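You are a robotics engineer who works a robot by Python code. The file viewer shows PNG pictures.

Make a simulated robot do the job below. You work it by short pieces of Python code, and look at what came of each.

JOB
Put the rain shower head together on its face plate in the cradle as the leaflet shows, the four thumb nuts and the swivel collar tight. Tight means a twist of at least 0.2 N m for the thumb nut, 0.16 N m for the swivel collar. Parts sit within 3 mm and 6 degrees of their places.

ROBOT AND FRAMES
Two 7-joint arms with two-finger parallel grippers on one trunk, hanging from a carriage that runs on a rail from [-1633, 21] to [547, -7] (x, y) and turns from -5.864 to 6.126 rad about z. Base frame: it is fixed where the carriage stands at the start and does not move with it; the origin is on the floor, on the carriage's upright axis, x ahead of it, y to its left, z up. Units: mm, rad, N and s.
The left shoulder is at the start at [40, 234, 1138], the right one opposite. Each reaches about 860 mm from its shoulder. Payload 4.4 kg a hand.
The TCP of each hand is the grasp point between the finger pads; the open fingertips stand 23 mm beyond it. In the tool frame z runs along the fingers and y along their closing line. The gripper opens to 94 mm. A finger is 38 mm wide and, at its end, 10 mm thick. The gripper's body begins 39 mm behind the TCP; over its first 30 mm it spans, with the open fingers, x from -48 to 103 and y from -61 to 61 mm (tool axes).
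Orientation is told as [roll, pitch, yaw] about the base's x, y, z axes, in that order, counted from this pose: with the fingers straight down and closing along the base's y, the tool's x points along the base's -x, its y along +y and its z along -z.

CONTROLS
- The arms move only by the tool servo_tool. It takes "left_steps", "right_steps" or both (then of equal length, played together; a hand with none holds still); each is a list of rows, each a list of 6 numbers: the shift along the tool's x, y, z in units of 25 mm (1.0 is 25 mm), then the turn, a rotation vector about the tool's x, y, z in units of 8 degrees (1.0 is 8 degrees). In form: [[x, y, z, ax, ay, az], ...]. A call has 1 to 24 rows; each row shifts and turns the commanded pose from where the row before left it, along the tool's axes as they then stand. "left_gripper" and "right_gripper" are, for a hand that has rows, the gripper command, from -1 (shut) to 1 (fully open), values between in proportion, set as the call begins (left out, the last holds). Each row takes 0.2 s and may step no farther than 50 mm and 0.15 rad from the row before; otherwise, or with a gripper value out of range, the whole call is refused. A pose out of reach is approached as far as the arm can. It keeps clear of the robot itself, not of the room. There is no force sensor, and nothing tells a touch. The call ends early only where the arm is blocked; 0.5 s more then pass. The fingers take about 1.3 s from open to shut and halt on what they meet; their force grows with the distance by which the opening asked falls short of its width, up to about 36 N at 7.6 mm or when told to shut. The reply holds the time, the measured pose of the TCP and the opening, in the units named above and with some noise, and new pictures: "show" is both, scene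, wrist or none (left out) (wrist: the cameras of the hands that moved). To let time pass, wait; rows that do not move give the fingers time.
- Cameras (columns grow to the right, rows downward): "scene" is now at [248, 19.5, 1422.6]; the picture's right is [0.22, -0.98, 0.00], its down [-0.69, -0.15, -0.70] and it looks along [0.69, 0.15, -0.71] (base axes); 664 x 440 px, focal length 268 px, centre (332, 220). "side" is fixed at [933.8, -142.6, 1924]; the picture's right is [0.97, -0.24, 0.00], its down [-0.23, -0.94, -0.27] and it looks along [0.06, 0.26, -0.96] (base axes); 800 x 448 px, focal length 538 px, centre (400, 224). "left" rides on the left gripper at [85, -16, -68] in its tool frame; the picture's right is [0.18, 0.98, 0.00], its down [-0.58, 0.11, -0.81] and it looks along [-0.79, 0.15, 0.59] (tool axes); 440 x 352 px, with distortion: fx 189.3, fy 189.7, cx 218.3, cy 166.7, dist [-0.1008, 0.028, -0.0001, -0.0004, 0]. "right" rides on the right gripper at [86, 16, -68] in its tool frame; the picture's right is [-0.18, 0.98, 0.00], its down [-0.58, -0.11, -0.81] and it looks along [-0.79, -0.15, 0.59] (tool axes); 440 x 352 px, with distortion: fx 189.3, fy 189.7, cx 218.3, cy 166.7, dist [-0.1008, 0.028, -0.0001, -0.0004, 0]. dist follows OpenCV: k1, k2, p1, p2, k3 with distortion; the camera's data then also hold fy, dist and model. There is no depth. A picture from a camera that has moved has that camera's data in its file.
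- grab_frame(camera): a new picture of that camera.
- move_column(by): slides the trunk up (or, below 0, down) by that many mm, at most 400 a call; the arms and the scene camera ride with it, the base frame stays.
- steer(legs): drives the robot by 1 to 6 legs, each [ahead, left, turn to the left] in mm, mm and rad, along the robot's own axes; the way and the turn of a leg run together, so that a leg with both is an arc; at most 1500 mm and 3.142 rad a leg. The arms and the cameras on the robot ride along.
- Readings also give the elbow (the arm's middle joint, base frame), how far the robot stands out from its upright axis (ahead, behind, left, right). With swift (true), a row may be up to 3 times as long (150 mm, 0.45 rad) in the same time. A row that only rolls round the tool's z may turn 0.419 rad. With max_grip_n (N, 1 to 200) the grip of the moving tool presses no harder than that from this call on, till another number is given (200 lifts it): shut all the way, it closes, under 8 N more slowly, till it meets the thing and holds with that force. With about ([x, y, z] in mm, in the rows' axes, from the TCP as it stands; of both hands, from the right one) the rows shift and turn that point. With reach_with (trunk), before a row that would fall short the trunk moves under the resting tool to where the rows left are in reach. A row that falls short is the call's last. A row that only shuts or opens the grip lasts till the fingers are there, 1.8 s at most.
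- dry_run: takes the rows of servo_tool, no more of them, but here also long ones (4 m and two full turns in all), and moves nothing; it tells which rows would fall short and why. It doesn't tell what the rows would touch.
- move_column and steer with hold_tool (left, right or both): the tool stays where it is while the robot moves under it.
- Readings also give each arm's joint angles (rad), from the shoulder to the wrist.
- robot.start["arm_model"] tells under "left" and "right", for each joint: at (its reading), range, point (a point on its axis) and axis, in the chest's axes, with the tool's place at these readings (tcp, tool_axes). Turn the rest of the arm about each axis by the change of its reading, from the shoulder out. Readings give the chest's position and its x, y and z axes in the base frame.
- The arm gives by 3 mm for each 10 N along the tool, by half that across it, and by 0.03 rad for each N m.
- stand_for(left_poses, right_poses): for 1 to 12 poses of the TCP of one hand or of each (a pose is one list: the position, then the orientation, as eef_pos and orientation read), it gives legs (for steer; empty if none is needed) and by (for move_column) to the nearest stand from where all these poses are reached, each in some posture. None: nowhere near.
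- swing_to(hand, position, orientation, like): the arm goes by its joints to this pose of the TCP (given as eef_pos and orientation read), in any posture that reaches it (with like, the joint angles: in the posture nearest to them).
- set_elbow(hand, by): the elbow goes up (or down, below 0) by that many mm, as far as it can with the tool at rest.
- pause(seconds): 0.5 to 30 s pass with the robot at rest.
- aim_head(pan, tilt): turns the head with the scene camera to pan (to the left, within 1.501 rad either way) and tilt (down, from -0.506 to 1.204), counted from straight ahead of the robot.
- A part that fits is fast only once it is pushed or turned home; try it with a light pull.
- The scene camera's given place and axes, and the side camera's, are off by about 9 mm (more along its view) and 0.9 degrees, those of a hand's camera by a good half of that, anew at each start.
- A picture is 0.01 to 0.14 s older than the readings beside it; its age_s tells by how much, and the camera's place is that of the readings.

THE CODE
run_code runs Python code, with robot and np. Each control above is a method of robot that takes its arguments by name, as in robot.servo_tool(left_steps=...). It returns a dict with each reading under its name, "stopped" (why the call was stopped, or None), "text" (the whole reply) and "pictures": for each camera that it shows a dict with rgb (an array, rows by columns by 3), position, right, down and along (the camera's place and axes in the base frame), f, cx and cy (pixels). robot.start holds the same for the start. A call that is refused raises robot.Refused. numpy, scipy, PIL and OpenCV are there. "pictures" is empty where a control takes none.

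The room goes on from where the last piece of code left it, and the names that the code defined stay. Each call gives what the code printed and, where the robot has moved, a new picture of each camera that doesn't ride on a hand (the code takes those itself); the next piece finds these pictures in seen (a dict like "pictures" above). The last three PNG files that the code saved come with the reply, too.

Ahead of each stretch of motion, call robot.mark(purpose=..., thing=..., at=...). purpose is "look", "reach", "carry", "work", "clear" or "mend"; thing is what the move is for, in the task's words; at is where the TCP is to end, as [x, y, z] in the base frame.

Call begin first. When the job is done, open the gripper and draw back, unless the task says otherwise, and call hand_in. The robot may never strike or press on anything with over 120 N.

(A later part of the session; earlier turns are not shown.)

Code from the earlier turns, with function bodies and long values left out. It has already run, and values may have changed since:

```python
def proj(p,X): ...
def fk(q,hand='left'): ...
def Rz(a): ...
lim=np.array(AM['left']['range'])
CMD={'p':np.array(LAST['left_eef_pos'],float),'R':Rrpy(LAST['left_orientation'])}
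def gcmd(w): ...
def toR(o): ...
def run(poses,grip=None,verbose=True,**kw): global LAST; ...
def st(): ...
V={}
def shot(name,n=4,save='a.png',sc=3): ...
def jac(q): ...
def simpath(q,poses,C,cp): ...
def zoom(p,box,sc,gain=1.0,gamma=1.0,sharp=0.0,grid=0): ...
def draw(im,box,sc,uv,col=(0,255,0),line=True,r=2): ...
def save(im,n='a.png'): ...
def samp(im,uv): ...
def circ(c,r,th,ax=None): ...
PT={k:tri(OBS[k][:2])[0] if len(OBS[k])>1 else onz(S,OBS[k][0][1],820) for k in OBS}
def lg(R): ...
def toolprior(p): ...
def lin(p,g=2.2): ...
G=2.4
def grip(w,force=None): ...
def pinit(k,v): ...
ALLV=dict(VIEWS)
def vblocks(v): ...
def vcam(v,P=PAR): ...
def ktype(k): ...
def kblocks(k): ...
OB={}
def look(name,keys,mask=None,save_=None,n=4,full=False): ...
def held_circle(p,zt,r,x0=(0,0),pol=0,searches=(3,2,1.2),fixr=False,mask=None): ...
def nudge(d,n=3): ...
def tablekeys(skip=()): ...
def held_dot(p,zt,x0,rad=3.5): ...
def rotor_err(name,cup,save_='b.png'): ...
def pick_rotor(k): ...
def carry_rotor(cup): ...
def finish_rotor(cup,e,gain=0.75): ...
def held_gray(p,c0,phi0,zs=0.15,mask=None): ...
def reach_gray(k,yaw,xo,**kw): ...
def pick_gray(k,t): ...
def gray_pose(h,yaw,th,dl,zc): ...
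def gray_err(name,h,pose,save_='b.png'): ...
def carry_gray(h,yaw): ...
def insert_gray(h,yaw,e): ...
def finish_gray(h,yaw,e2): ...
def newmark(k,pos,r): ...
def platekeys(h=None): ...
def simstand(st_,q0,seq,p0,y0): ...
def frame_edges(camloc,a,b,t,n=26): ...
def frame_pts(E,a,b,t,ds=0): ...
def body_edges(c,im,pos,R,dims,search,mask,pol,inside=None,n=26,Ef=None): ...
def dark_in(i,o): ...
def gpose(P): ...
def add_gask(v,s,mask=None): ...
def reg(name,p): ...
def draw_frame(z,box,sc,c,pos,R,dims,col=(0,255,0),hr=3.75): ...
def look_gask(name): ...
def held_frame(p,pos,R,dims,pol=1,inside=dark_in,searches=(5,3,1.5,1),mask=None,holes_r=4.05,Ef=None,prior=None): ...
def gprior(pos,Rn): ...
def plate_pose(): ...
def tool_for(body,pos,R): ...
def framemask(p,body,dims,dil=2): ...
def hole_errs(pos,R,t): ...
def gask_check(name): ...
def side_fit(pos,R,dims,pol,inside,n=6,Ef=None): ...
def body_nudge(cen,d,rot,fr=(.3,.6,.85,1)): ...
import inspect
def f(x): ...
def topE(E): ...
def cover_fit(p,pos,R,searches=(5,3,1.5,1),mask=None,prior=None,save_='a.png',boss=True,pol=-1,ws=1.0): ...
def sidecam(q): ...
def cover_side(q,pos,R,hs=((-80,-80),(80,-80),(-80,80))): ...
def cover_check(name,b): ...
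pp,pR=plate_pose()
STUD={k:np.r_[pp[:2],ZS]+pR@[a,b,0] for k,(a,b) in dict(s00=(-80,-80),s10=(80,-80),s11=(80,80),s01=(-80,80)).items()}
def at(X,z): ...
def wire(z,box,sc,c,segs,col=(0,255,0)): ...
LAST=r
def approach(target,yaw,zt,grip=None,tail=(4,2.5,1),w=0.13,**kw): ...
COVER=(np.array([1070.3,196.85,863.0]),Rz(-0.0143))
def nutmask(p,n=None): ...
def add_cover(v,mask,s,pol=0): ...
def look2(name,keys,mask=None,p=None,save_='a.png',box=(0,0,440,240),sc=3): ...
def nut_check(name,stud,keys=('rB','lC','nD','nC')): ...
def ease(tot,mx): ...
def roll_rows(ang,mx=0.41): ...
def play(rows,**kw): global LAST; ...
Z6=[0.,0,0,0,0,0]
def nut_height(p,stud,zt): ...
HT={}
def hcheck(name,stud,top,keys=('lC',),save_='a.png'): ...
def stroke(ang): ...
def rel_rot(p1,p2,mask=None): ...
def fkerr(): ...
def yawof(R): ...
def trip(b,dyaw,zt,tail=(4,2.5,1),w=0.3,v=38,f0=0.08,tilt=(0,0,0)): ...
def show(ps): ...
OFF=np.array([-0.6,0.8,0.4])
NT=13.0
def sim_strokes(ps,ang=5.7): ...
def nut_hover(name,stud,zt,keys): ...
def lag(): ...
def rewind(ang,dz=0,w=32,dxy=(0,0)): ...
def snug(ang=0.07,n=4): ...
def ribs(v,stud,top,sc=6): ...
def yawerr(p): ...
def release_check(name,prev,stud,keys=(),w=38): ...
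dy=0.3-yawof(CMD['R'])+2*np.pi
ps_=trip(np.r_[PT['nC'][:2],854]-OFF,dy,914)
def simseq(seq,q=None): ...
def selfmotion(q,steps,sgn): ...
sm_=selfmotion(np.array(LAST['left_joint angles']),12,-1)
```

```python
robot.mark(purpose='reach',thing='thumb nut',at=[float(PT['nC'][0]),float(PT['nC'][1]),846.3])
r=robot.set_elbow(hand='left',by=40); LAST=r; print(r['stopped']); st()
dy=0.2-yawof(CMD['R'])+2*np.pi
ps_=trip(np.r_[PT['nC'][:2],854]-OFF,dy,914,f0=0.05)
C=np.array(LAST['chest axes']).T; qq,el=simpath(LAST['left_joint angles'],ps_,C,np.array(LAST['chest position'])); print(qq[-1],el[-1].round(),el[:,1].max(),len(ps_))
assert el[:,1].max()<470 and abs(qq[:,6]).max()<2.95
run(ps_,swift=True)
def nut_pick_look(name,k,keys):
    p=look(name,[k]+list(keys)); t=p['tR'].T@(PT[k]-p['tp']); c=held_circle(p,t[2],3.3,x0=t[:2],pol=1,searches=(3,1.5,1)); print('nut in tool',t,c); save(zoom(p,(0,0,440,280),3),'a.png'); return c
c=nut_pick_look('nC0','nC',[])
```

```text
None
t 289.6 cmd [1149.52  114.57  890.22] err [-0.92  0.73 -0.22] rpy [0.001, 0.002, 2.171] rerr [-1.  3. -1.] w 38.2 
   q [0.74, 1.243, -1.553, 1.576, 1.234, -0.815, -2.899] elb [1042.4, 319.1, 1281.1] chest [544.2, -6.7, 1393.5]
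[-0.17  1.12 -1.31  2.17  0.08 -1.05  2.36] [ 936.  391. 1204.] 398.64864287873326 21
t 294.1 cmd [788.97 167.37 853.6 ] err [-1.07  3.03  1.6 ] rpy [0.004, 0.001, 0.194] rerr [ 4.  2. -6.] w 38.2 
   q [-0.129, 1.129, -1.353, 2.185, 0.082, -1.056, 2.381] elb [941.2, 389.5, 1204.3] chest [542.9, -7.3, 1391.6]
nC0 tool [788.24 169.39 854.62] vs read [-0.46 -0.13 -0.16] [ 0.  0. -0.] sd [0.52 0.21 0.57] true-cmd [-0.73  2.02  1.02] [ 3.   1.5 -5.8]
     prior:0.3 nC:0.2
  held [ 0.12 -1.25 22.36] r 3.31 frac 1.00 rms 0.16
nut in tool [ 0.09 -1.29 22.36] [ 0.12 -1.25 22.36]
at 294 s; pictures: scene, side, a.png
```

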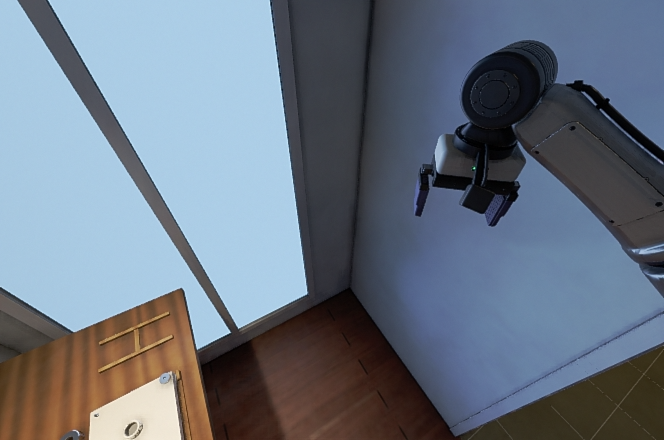

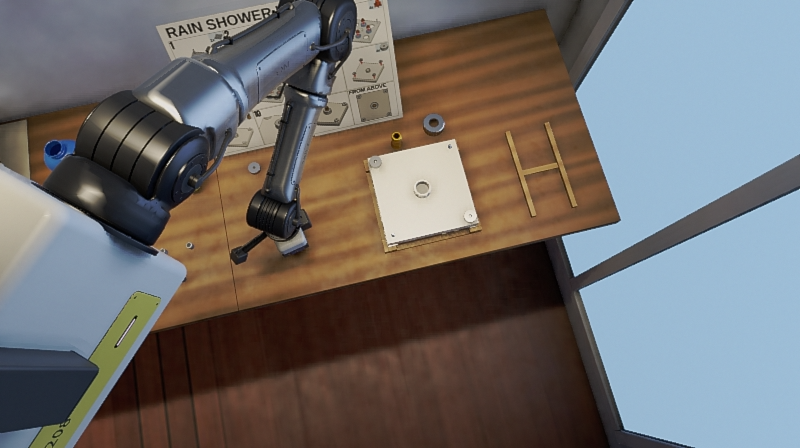

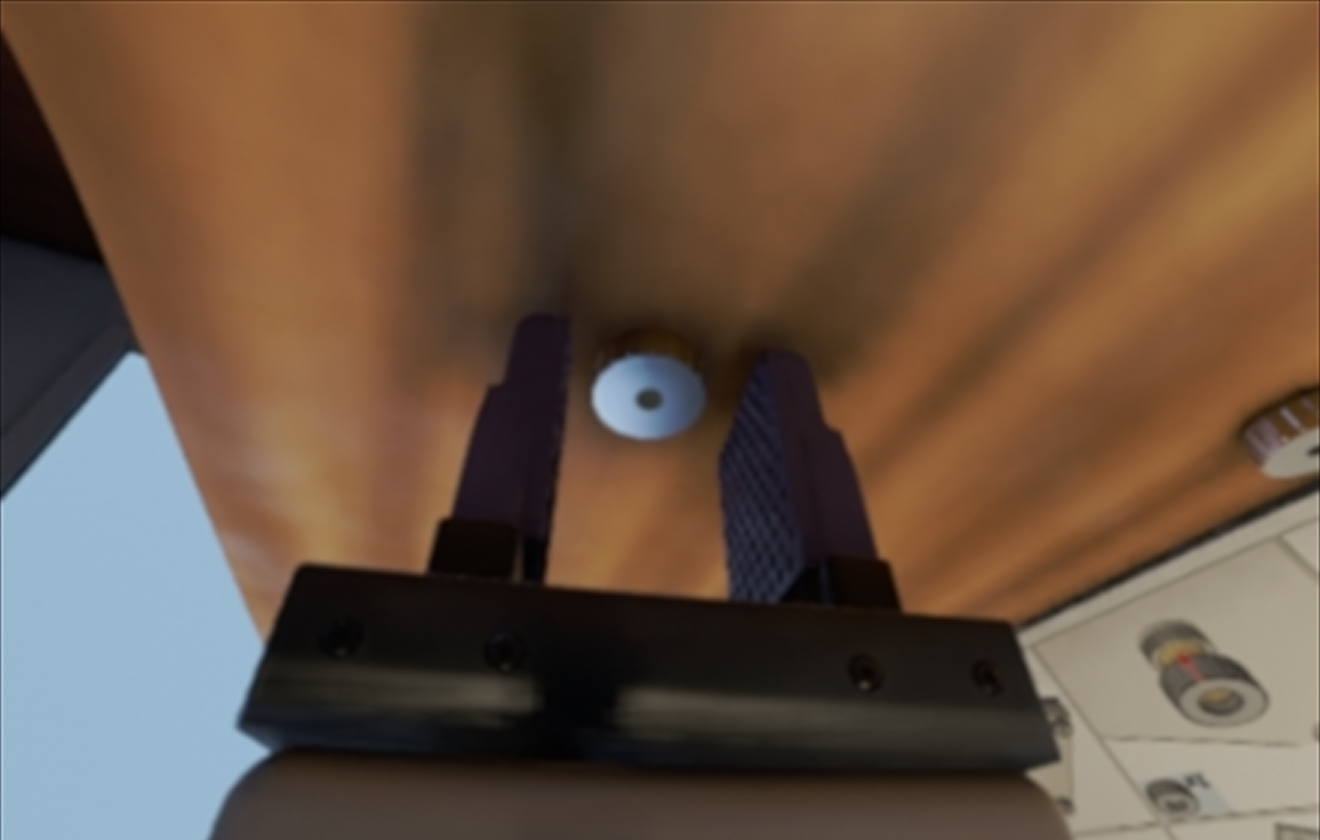

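```python
def qend(ps):
    C=np.array(LAST['chest axes']).T; qq,el=simpath(LAST['left_joint angles'],ps,C,np.array(LAST['chest position'])); return qq,el
def wound_trip(tgt,zt,j7=2.76,d0=1.0,**kw):
    d=d0
    for i in range(3):
        ps=trip(tgt,d,zt,**kw); qq,el=qend(ps); d+=(j7-qq[-1,6])*1.05
    print('dyaw %.2f'%d,'q',qq[-1],'elbow',el[-1].round(),'max y',el[:,1].max().round(),'rows',len(ps),'j7 max',abs(qq[:,6]).max().round(2)); assert el[:,1].max()<475 and abs(qq[:,6]).max()<2.95
    return ps
def take_nut(name,c):
    nudge(CMD['R']@[0.8*c[0],0.8*(c[1]+0.15),c[2]-13.8],3); grip(0)
    assert 22.5<LAST['left_grip_width']<25
    p=shot(name,save=None); zt=0.5*(13.8+toolprior(p)[0][2]-832.26); return held_circle(p,zt,3.3,pol=1,searches=(3,1.5,1))
NUT=take_nut('nC1',c)
ps_=wound_trip(STUD['s00']+[0,0,NUT[2]+NT+8]-OFF,910,tail=(1.5,0.7),w=0.14,v=36,f0=0.15)
robot.mark(purpose='carry',thing='thumb nut',at=[float(STUD['s00'][0]),float(STUD['s00'][1]),894.0])
run(ps_)
NUT,e=nut_hover('nC2','s00',NUT[2],['rB','lC'])
```

```text
t 295.0 cmd [789.05 166.49 845.04] err [-2.15  2.71  1.36] rpy [0.004, 0.001, 0.194] rerr [ 4.  2. -6.] w 38.2 
   q [-0.131, 1.114, -1.351, 2.157, 0.082, -1.044, 2.375] elb [938.0, 386.8, 1197.8] chest [542.9, -7.3, 1391.6]
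t 296.0 cmd [789.05 166.49 845.04] err [-1.65  2.81  1.36] rpy [0.004, 0.001, 0.194] rerr [ 4.  2. -6.] w 23.2 
   q [-0.131, 1.114, -1.351, 2.157, 0.082, -1.044, 2.375] elb [936.3, 389.3, 1199.9] chest [542.9, -7.3, 1391.6]
  held [-0.09 -0.27 13.83] r 3.27 frac 1.00 rms 0.09
dyaw 0.89 q [ 0.09  1.3  -1.03  2.07  0.76 -0.99  2.76] elbow [ 993.  377. 1266.] max y 398.0 rows 12 j7 max 2.76
t 298.7 cmd [989.55 116.38 907.13] err [-0.15  1.72  0.87] rpy [0.004, 0.0, 1.087] rerr [ 2.  4. -8.] w 23.2 
   q [0.098, 1.3, -1.031, 2.072, 0.768, -0.988, 2.751] elb [996.4, 377.8, 1269.0] chest [542.9, -7.2, 1391.7]
  held [-0.   -0.14 13.83] r 3.35 frac 1.00 rms 0.06
  held [-0.15 -0.07 13.83] r 12.36 frac 0.53 rms 0.10
nC2 tool [990.97 118.04 906.91] vs read [ 1.5   0.83 -1.31] [-0.   0.6  0.1] sd [0.28 0.32 0.42] true-cmd [ 1.42  1.66 -0.21] [ 1.2  4.7 -9.3]
     prior:1.1 cover:0.2
   stud tip minus nut bottom [-2.02 -0.83 -7.39]
at 299 s; pictures: scene, side, a.png, b.png
```

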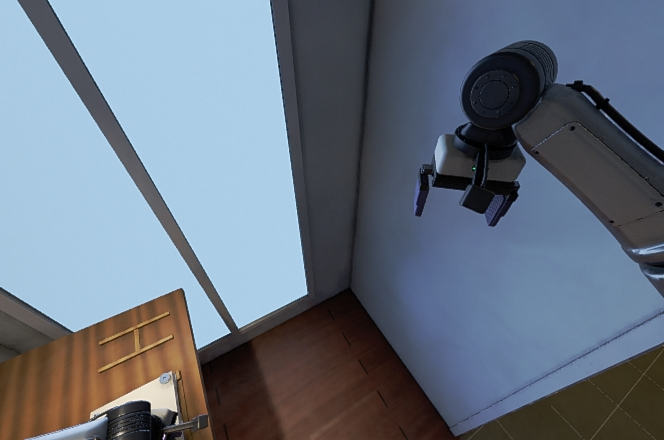

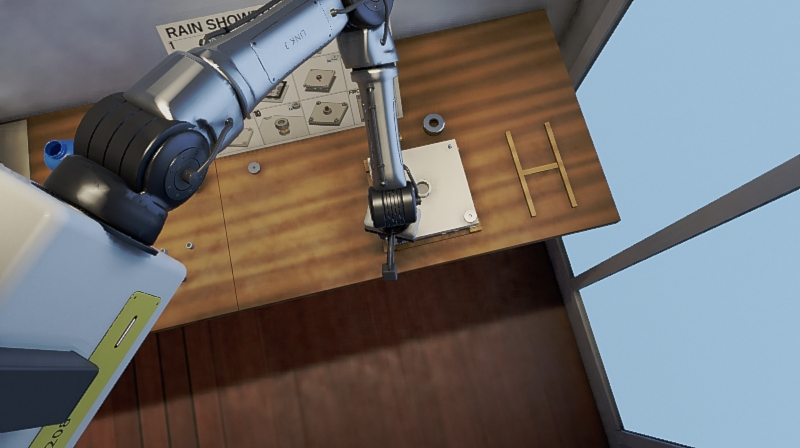

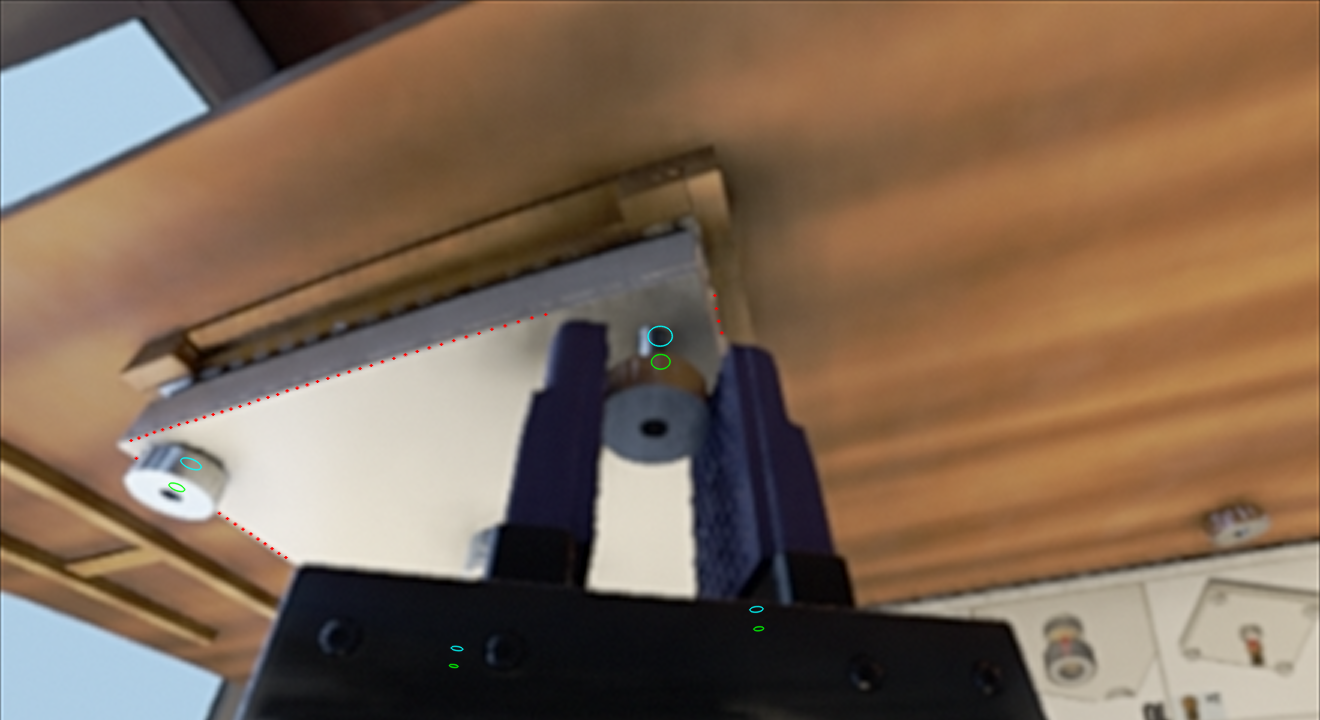

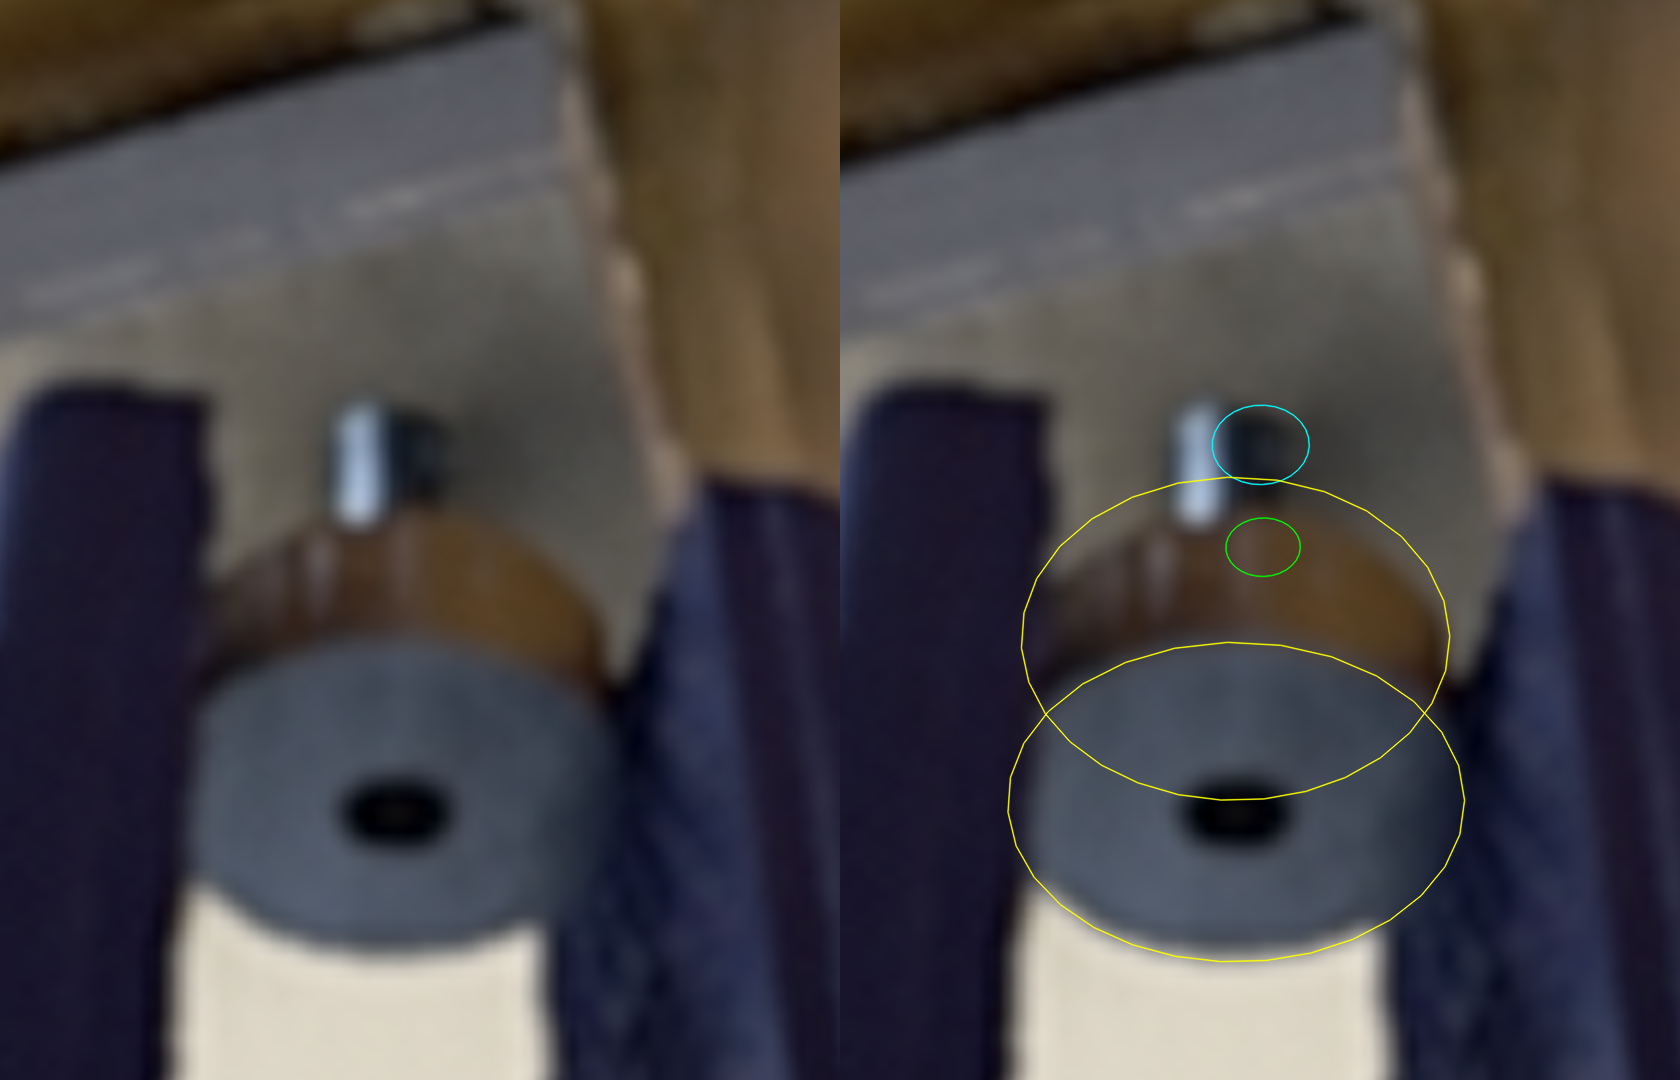

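```python
for k in STUD: 
    pinit('xy_m'+k,STUD[k][:2])
pinit('z_m',876.1); pinit('r_m',12.3)
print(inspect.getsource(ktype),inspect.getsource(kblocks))
def stud_u(p,stud,guess_dy=0):
    """stud's left and right outline just above the cover"""
    c=p['cam']; d=STUD[stud][:2]-c['position'][:2]; d/=np.linalg.norm(d); t=np.array([d[1],-d[0],0]); s=np.arange(-8,8,0.1); pr=0
    for z in(863.5,864.2,865): pr=pr+samp(lin(p,G),proj(c,np.r_[STUD[stud][:2],z]+s[:,None]*t)).mean(1)
    return s,pr/3,t
p=V['nC2']
def add_cover(v,mask,s,pol=0):
    c=vcam(v); im=lin(ALLV[v],G); pos,R=COVER; loc=R.T@(c['position']-pos)
    def Ef(E):
        E=topE(E); d=np.array([loc@(Rz(q*np.pi/2)@[1,0,0]) for q in range(4)])-95
        return E[~((d>-12)&(d<32))[E[:,0].astype(int)]]   # edges seen nearly edge-on lie too close to the plate's rim
    E,e,n_,g=body_edges(c,im,pos,R,(95,0,20),s,mask,pol,lambda i,o:i.mean(1)>o.mean(1)+8,n=50,Ef=Ef); X=pos+frame_pts(E,95,0,20)[0]@R.T
    if len(E)<5: return
    def f(P):
        r=((proj(vcam(v,P),X)-e)*n_).sum(1); b=r.sum()/(len(r)+0.5**2/0.12**2*4); return np.r_[(r-b)/0.7,b/0.15]
    OB[(v,'cover')]=(vblocks(v),f); return e
p=look2('nC2',['ms10','nA'],nutmask(p,NUT),p); e=STUD['s00']-(p['tp']+p['tR']@(NUT+[0,0,NT])); print(e,'in tool',p['tR'].T@e)
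box=(185,75,255,135); z=zoom(p,box,16,1.2,0.8,sharp=0.7); th=np.linspace(0,6.283,30)
draw(z,box,16,proj(p['cam'],circ(np.r_[STUD['s00'][:2],863],3,th)),(0,255,255)); draw(z,box,16,proj(p['cam'],circ(COVER[0]+COVER[1]@[-80,-80,0],4,th)),(255,0,0)); save(z,'b.png')
```

```text
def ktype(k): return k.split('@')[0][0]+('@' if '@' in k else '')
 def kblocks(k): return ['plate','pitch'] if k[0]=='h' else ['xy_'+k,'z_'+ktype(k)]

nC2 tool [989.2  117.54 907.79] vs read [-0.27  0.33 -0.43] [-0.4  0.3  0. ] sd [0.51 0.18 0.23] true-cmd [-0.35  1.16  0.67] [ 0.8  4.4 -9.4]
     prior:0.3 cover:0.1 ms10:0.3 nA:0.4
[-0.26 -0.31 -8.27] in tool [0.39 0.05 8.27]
at 299 s; pictures: a.png, b.png
```

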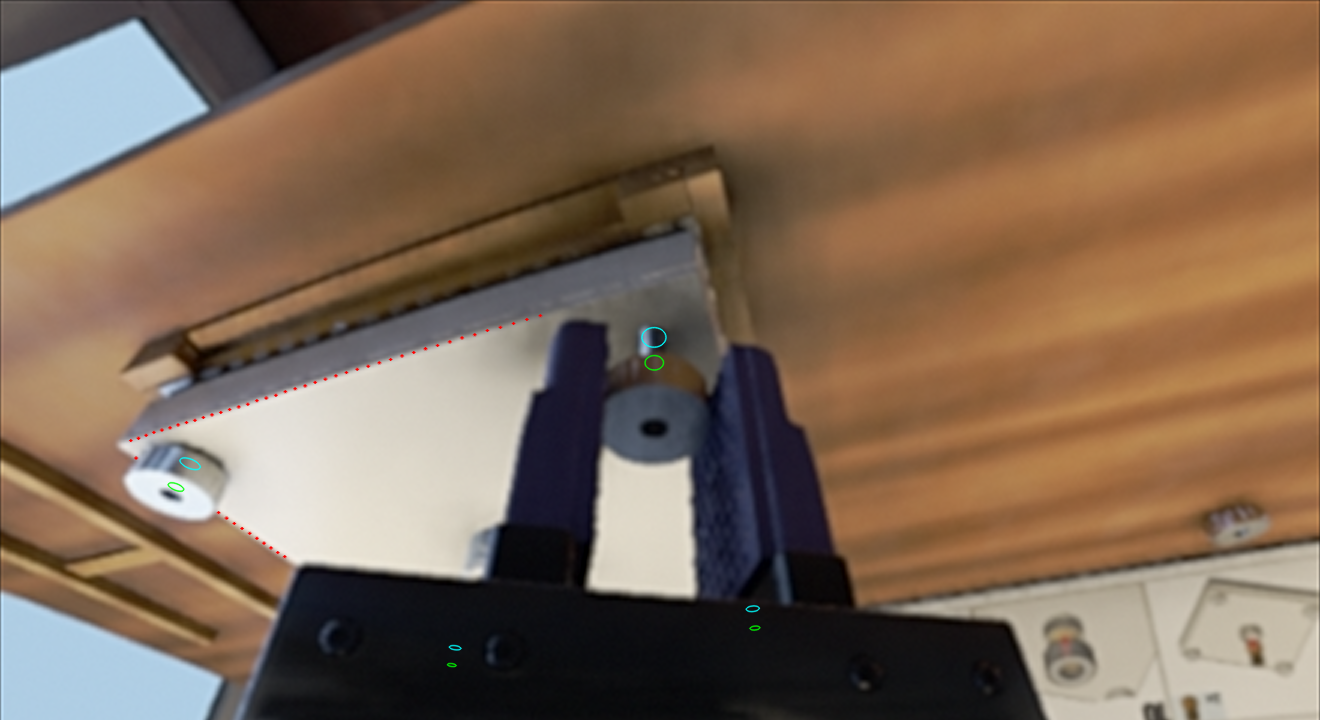

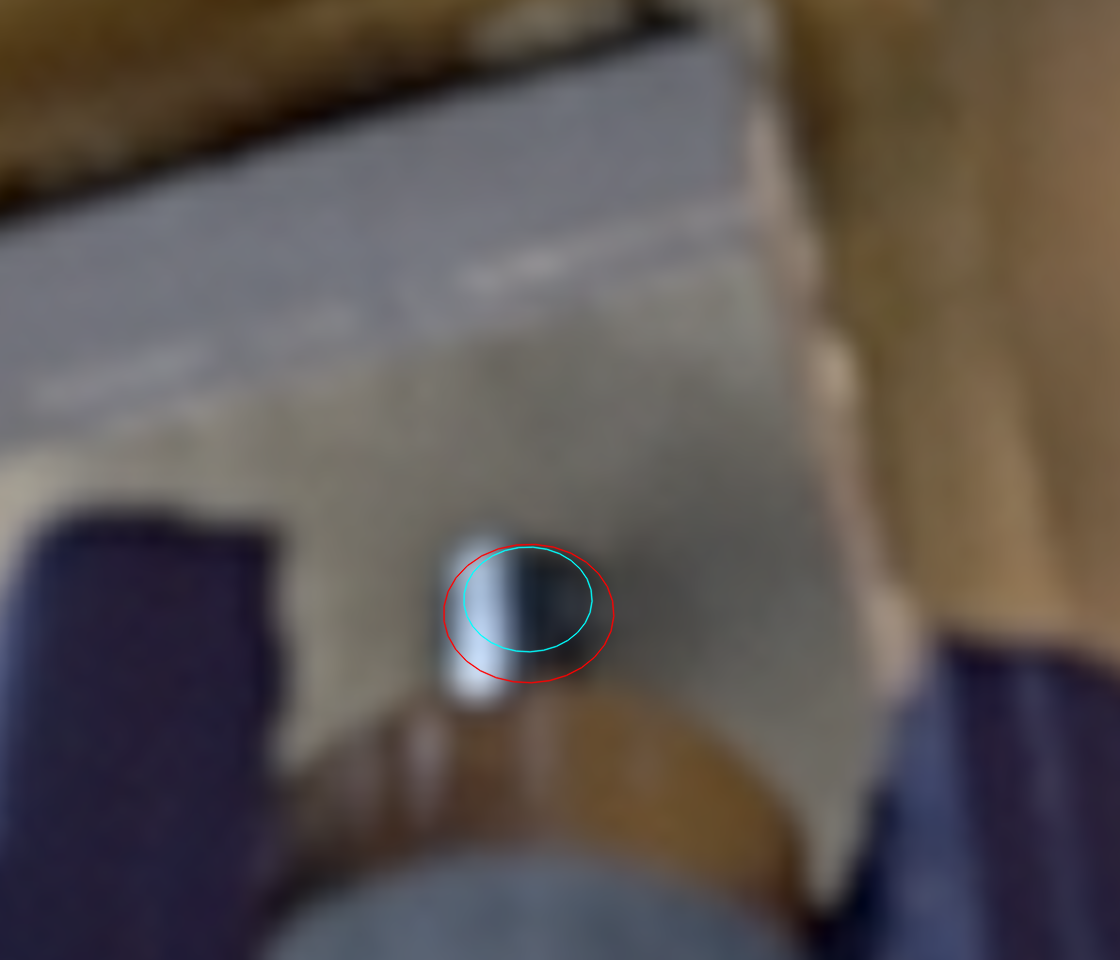

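```python
body_nudge(CMD['p']+[0,0,-27],[-0.05,-0.35,-15.5],[0,-0.002,0],fr=(.3,.6,.82,.95,1))
p=hcheck('nC3','s00',17.2,keys=('ms10','nA'))
if 16.3<HT['nC3']<18.0:
    robot.mark(purpose='work',thing='thumb nut',at=[float(STUD['s00'][0]),float(STUD['s00'][1]),889.5])
    print([v for k,v in LAST.items() if k.startswith('left joints allow')])
    play(roll_rows(5.75)); p=hcheck('nC4','s00',16.3,keys=('ms10','nA'),save_='b.png')
```

```text
t 299.8 cmd [989.44 116.03 891.63] err [-1.44  1.17  2.87] rpy [0.007, 0.003, 1.085] rerr [  1.  10. -10.] w 23.2 
   q [0.091, 1.271, -1.037, 2.033, 0.754, -0.977, 2.74] elb [991.2, 377.7, 1256.0] chest [543.0, -7.2, 1391.8]
nC3 tool [989.   117.27 894.06] vs read [ 0.69 -0.21  0.23] [-0.4 -1.  -0.1] sd [0.5  0.15 0.19] true-cmd [-0.44  1.23  2.43] [  0.5   7.5 -10.6]
     prior:0.5 cover:0.2 ms10:0.2 nA:0.4
   nut top above cover 17.34  side -0.14  (tool x 0.04 y -0.20 z 13.72) r 3.34
[[5.934, -1.92]]
t 303.4 cmd [989.44 116.03 891.63] err [-1.14  1.67  1.17] rpy [-0.001, 0.002, 1.625] rerr [-2.  1. -3.] w 23.2 
   q [0.747, 1.295, -1.817, 2.03, 0.721, -0.831, -2.798] elb [1036.3, 337.2, 1289.7] chest [542.6, -7.1, 1393.3]
   turn left [[0.524, -6.283]]
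nC4 tool [988.49 117.07 893.31] vs read [ 0.49 -0.12  0.21] [-0.2 -0.  -0.3] sd [0.22 0.27 0.29] true-cmd [-0.95  1.03  1.68] [-0.7  1.7 -3.5]
     prior:0.3 cover:0.3
   nut top above cover 16.51  side 0.30  (tool x -0.05 y -0.16 z 13.80) r 3.35
at 303 s; pictures: scene, side, a.png, b.png
```

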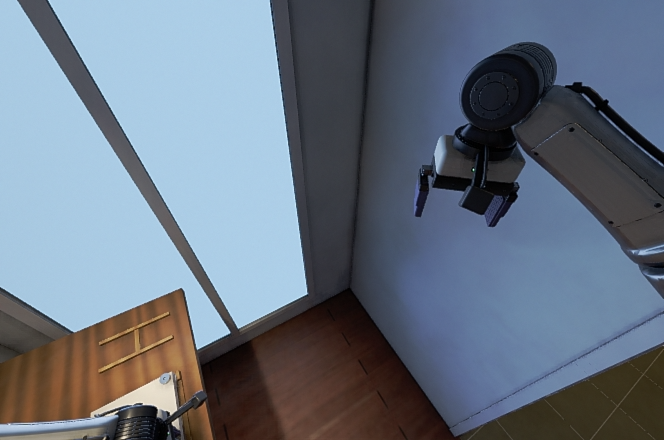

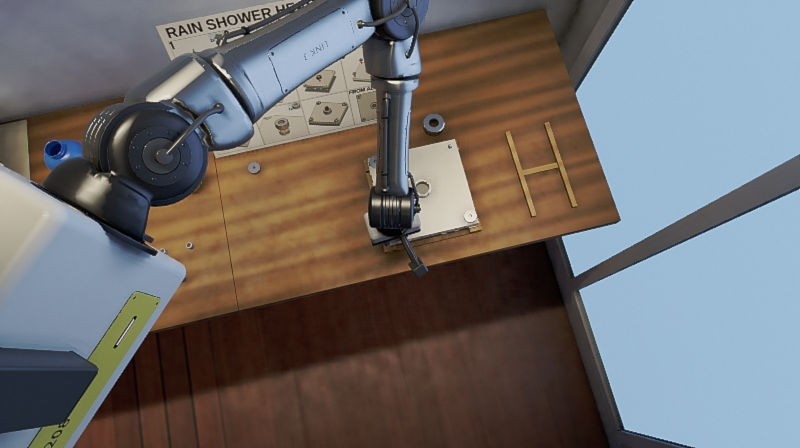

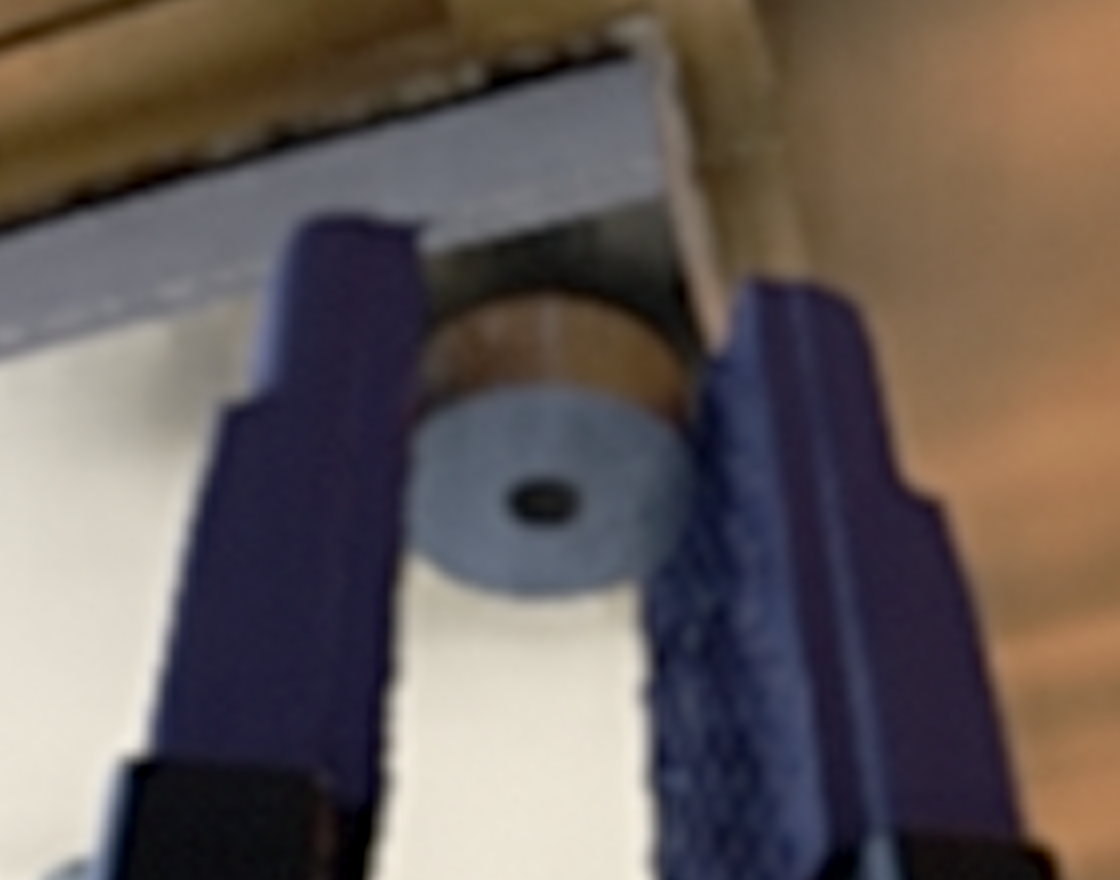

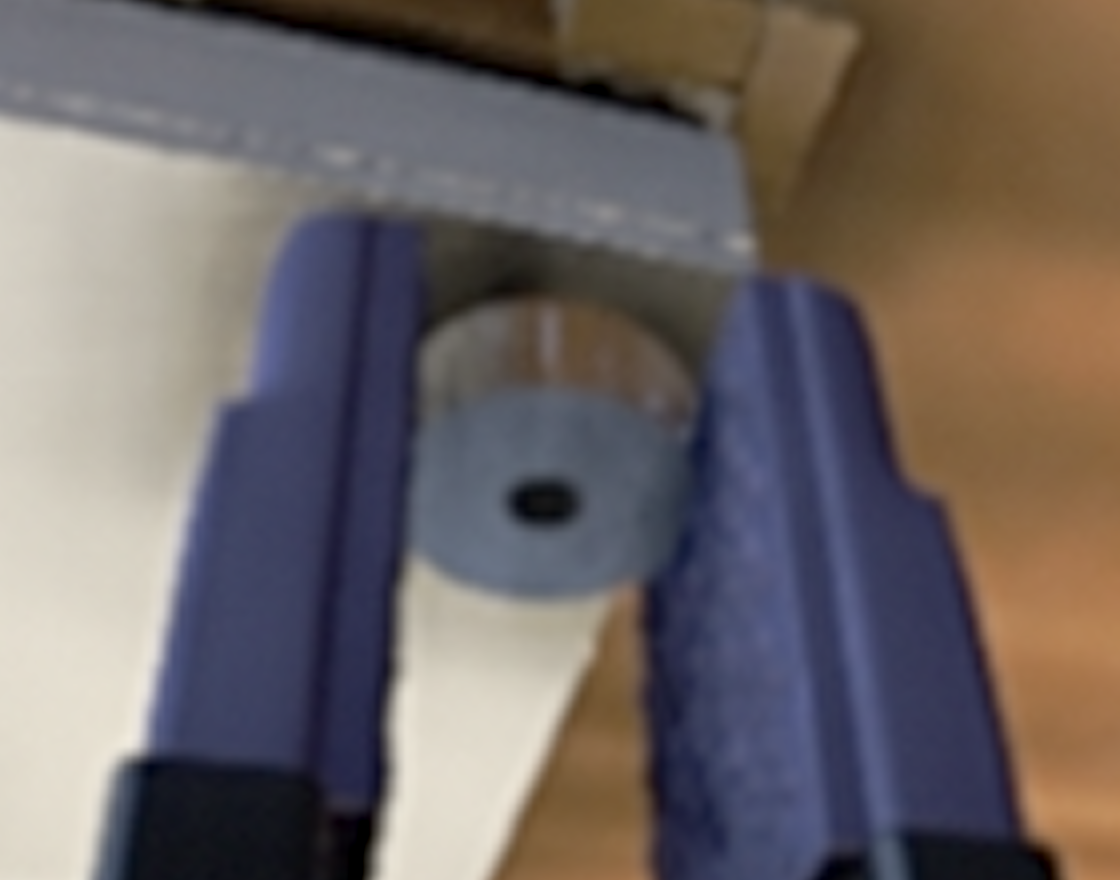

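```python
def ratchet(tag,stud,h,n,ang,dz,keys):
    for i in range(n):
        rewind(ang,dz=dz if i==0 else 0); stroke(ang)
        nm='%s_%d'%(tag,i); p=hcheck(nm,stud,h-0.9,keys=keys); h2=HT[nm]
        if h-h2<0.45 or lag()>7: print('seated?',h-h2,lag()); return h2
        h=h2
    return h
h=ratchet('nC5','s00',HT['nC4'],3,5.85,2.6,('nA',))
```

```text
t 307.6 cmd [989.44 116.03 889.03] err [-0.64  2.47  1.57] rpy [0.003, 0.002, 1.197] rerr [-1.  6.  2.] w 32.4 
   q [0.045, 1.257, -0.988, 2.023, 0.745, -0.981, 2.836] elb [985.9, 377.5, 1251.1] chest [543.8, -6.3, 1391.8]
   turn left [[6.109, -0.175]]
t 311.9 cmd [989.44 116.03 889.03] err [0.16 2.47 0.17] rpy [0.0, -0.004, 1.625] rerr [ 4.  2. -3.] w 23.5 
   q [0.754, 1.283, -1.833, 2.014, 0.717, -0.827, -2.791] elb [1036.2, 337.4, 1289.3] chest [542.8, -6.7, 1394.3]
   turn left [[0.524, -6.283]]
nC5_0 tool [988.77 117.58 889.04] vs read [-0.15 -0.83  0.11] [ 0.3  0.1 -0.5] sd [0.22 0.28 0.29] true-cmd [-0.68  1.55  0.01] [ 6.1  2.3 -3.3]
     prior:0.5 cover:0.1
   nut top above cover 15.61  side 0.08  (tool x 0.48 y -0.08 z 10.42) r 3.35
t 316.1 cmd [989.44 116.03 889.03] err [-0.44  2.47 -0.33] rpy [0.002, -0.005, 1.192] rerr [ 5.  2. -3.] w 32.1 
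   q [0.059, 1.253, -1.004, 2.019, 0.742, -0.984, 2.836] elb [989.4, 376.5, 1252.2] chest [543.7, -5.6, 1392.6]
   turn left [[6.109, -0.175]]
t 320.5 cmd [989.44 116.03 889.03] err [-0.94  1.57 -0.33] rpy [-0.001, -0.005, 1.626] rerr [ 5.  1. -2.] w 23.4 
   q [0.749, 1.286, -1.822, 2.019, 0.721, -0.831, -2.796] elb [1034.3, 336.6, 1286.9] chest [543.6, -5.7, 1392.1]
   turn left [[0.524, -6.283]]
nC5_1 tool [988.63 116.99 888.61] vs read [ 0.19 -1.13  0.22] [ 0.2 -0.  -0.6] sd [0.22 0.28 0.3 ] true-cmd [-0.82  0.95 -0.42] [ 6.2  1.4 -4.6]
     prior:0.6 cover:0.1
   nut top above cover 14.51  side 0.19  (tool x -0.08 y -0.14 z 11.10) r 3.36
t 325.1 cmd [989.44 116.03 889.03] err [-1.14  2.07  0.17] rpy [-0.001, -0.003, 1.196] rerr [ 2. -0.  1.] w 31.7 
   q [0.061, 1.257, -1.007, 2.023, 0.738, -0.983, 2.845] elb [985.3, 377.8, 1252.1] chest [543.6, -6.9, 1391.8]
   turn left [[6.109, -0.175]]
t 329.5 cmd [989.44 116.03 889.03] err [-0.54  1.37 -0.83] rpy [0.002, 0.0, 1.627] rerr [-0.  4. -1.] w 23.9 
   q [0.744, 1.285, -1.822, 2.012, 0.717, -0.822, -2.794] elb [1032.9, 332.6, 1291.2] chest [543.8, -6.6, 1394.3]
   turn left [[0.524, -6.283]]
nC5_2 tool [988.78 116.96 889.  ] vs read [-0.1  -0.43  0.34] [ 0.1  0.  -0.4] sd [0.22 0.27 0.29] true-cmd [-0.66  0.93 -0.02] [ 1.3  3.2 -2.4]
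     prior:0.3 cover:0.1
   nut top above cover 13.65  side 0.07  (tool x -0.18 y -0.13 z 12.35) r 3.34
at 329 s; pictures: scene, side, a.png
```

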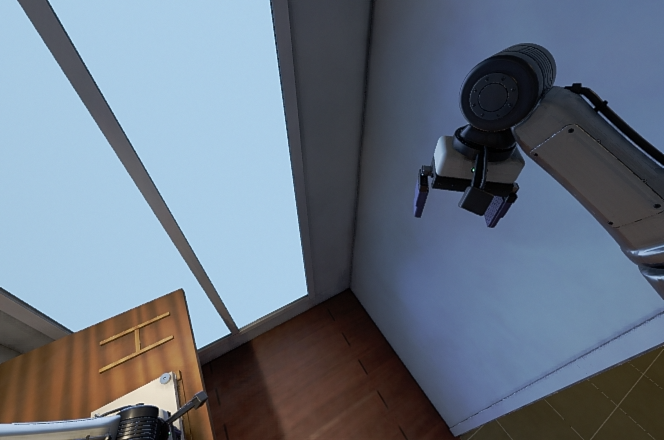

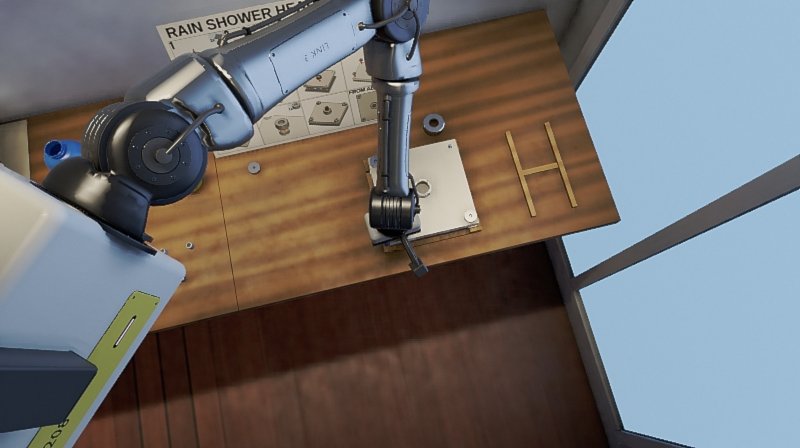

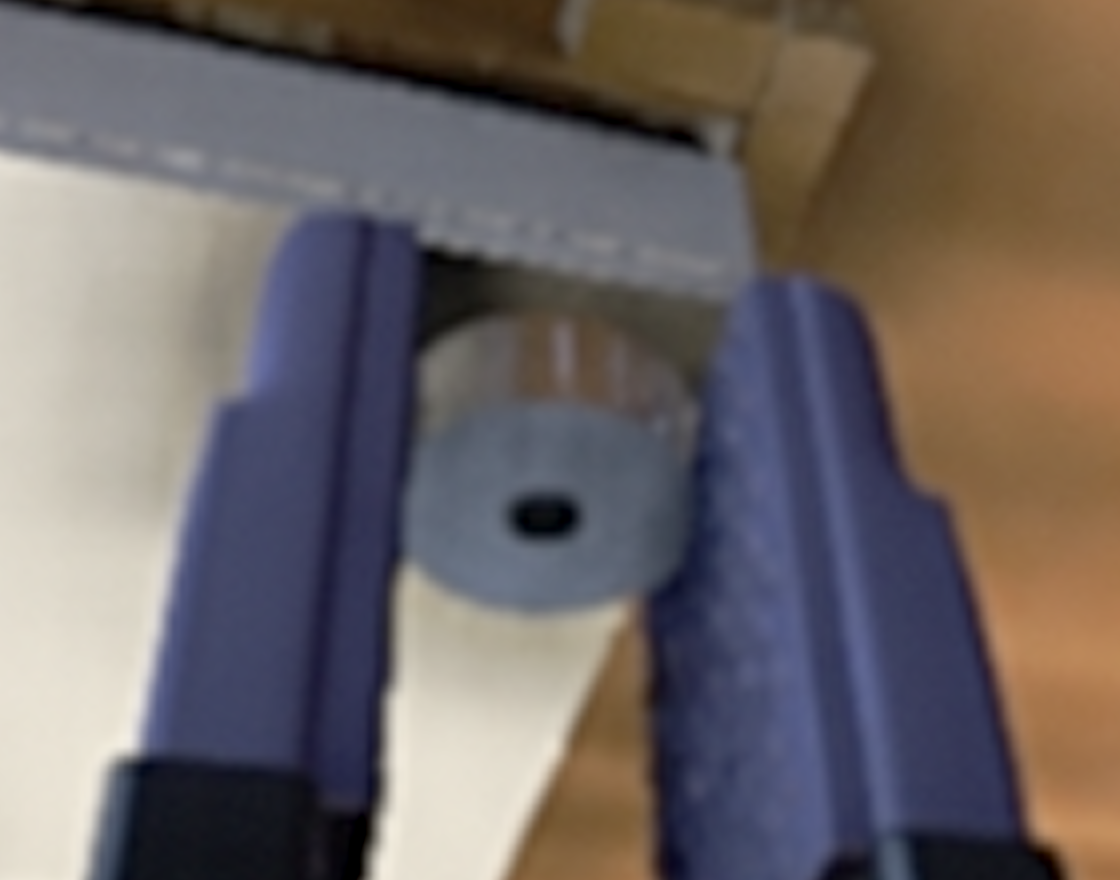

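```python
def finish(tag,stud,base,keys,back=4.3,fwd=3.9):
    rewind(back); stroke(fwd); L=lambda:0.5*(lag()+fkerr()[2]); print('lag',L())
    for i in range(5):
        if L()-base>=8: break
        snug(0.09,3); print('lag',L())
    return hcheck(tag,stud,13.2,keys=keys)
p=finish('nC6','s00',-2,('nA',))
```

```text
t 332.9 cmd [989.44 116.03 889.03] err [-0.84  1.97  0.47] rpy [-0.002, 0.004, -0.359] rerr [-0.  6. -4.] w 32.0 
   q [0.241, 1.279, -1.225, 2.018, 0.74, -0.934, 1.346] elb [1004.1, 368.4, 1261.9] chest [543.8, -6.6, 1394.0]
   turn left [[4.538, -1.745]]
t 336.1 cmd [989.44 116.03 889.03] err [-0.44  1.97 -0.03] rpy [-0.001, -0.002, 2.032] rerr [2. 2. 4.] w 23.2 
   q [0.682, 1.288, -1.749, 2.016, 0.719, -0.841, -2.405] elb [1029.9, 337.3, 1287.0] chest [543.9, -6.6, 1394.5]
   turn left [[0.698, -5.585]]
lag 4.1959357185358295
t 336.9 cmd [989.44 116.03 889.03] err [-0.44  2.07 -0.03] rpy [-0.002, -0.003, 1.946] rerr [4. 1. 8.] w 23.1 
   q [0.691, 1.286, -1.759, 2.016, 0.719, -0.838, -2.491] elb [1029.9, 337.3, 1287.0] chest [543.8, -6.6, 1394.5]
   turn left [[0.524, -5.76]]
lag 6.515314963920249
nC6 tool [988.48 117.42 889.25] vs read [-0.27 -0.36  0.32] [ 0.3 -0.3  0.3] sd [0.36 0.28 0.4 ] true-cmd [-0.96  1.39  0.22] [4.1 0.8 6.3]
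     prior:0.3 cover:0.1
   nut top above cover 13.49  side 0.09  (tool x 0.45 y -0.22 z 12.75) r 3.32
at 337 s; pictures: scene, side, a.png
```

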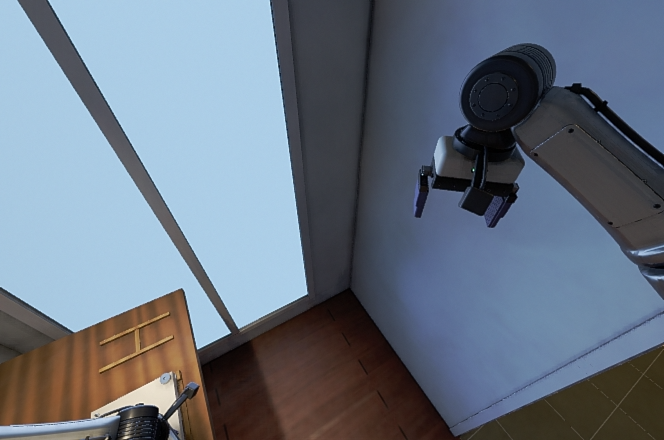

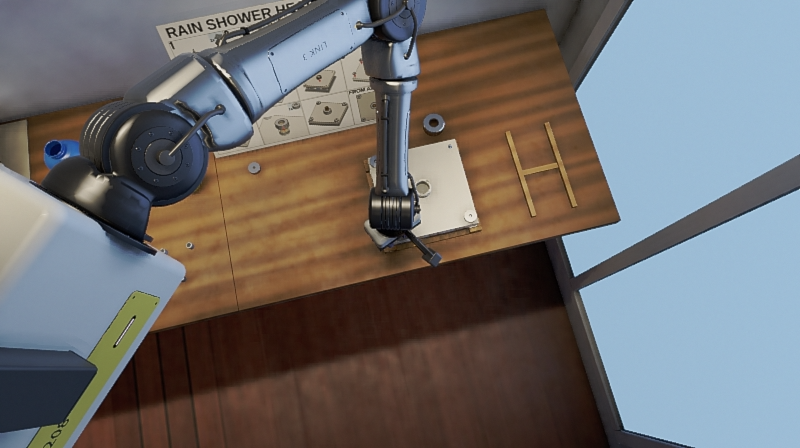

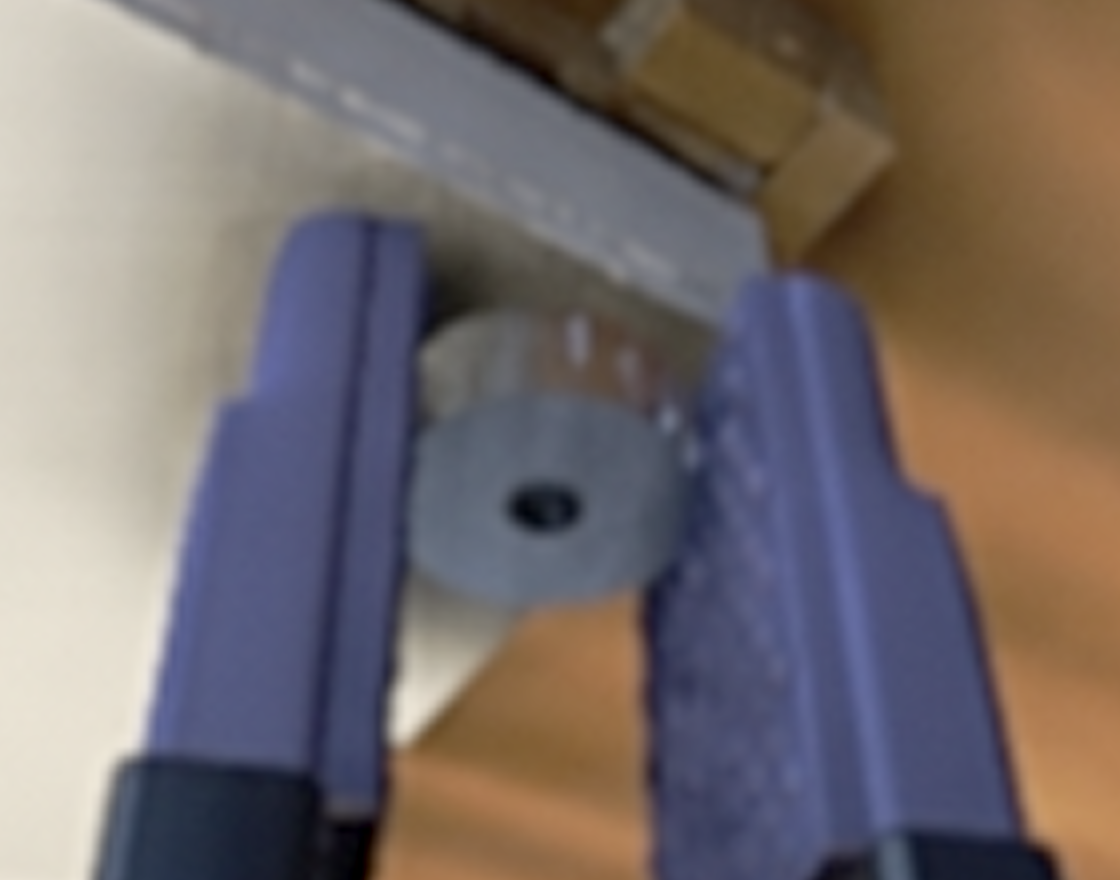

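```python
robot.mark(purpose='clear',thing='thumb nut',at=[float(STUD['s00'][0]),float(STUD['s00'][1]),912.0])
release_check('nC7','nC6','s00',keys=('nA',))
dy=(np.pi+0.05)-yawof(CMD['R']); print(dy)
ps_=trip(np.r_[PT['nA'][:2],854]-[-0.7,1.6,0.7],dy,910,w=0.14,f0=0.05); show(ps_)
# clearance of the gripper's body and camera to the leaflet and the yellow bottle
def clear_of(ps):
    box=np.array([[x,y,z] for x in(-48,103) for y in(-61,61) for z in(-39,-110)]+[[x,y,23] for x in(-19,19) for y in(-32,32)],float); m1=m2=1e9
    for p,R in ps:
        W=p+box@R.T; m1=min(m1,((387+0.62*(W[:,2]-820))-W[:,1]).min()*0.85); m2=min(m2,(np.hypot(W[:,0]-587,W[:,1]-352)-45).min())
    print('clear of leaflet %.0f, of bottle %.0f'%(m1,m2))
clear_of(ps_+[(ps_[-1][0]-[0,0,8],ps_[-1][1])])
```

```text
t 337.6 cmd [989.44 116.03 889.03] err [-0.44  1.97 -0.03] rpy [-0.001, -0.001, 1.935] rerr [ 1.  1. -3.] w 38.5 
   q [0.693, 1.286, -1.761, 2.016, 0.719, -0.838, -2.499] elb [1030.8, 340.3, 1287.5] chest [543.8, -6.6, 1394.5]
   turn left [[0.524, -5.76]]
nC7 tool [988.73 117.13 889.5 ] vs read [-0.9  -0.86  0.1 ] [ 0.1  0.1 -0.2] sd [0.31 0.29 0.41] true-cmd [-0.72  1.1   0.47] [ 3.3  2.  -4.7]
     prior:0.6 cover:0.1
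   nut top above cover 13.43  side 0.07  (tool x 0.08 y -0.14 z 13.07) r 3.34
SPRING-BACK mrad: picture 11.0, pose reading 11.0, joints 8.6
1.2535235890688439
16 [(988, 117, 902, 1.98), (972, 131, 910, 2.08), (945, 156, 910, 2.21), (918, 180, 910, 2.34), (890, 205, 910, 2.47), (863, 229, 910, 2.59), (836, 254, 910, 2.72), (808, 278, 910, 2.85), (781, 303, 910, 2.98), (754, 327, 910, 3.11), (737, 342, 896, -3.09), (736, 343, 873, -3.09), (736, 343, 861, -3.09), (736, 343, 857, -3.09), (736, 343, 854, -3.09), (736, 343, 853, -3.09)]
q end [-0.07  1.25 -1.9   2.01 -0.52 -0.85 -0.3 ] elbow max y 414.0 margin [1.08 1.12 0.65 0.25 2.13 1.12 0.54]
every row is in reach
clear of leaflet 10, of bottle 65
at 338 s; pictures: scene, side, a.png
```

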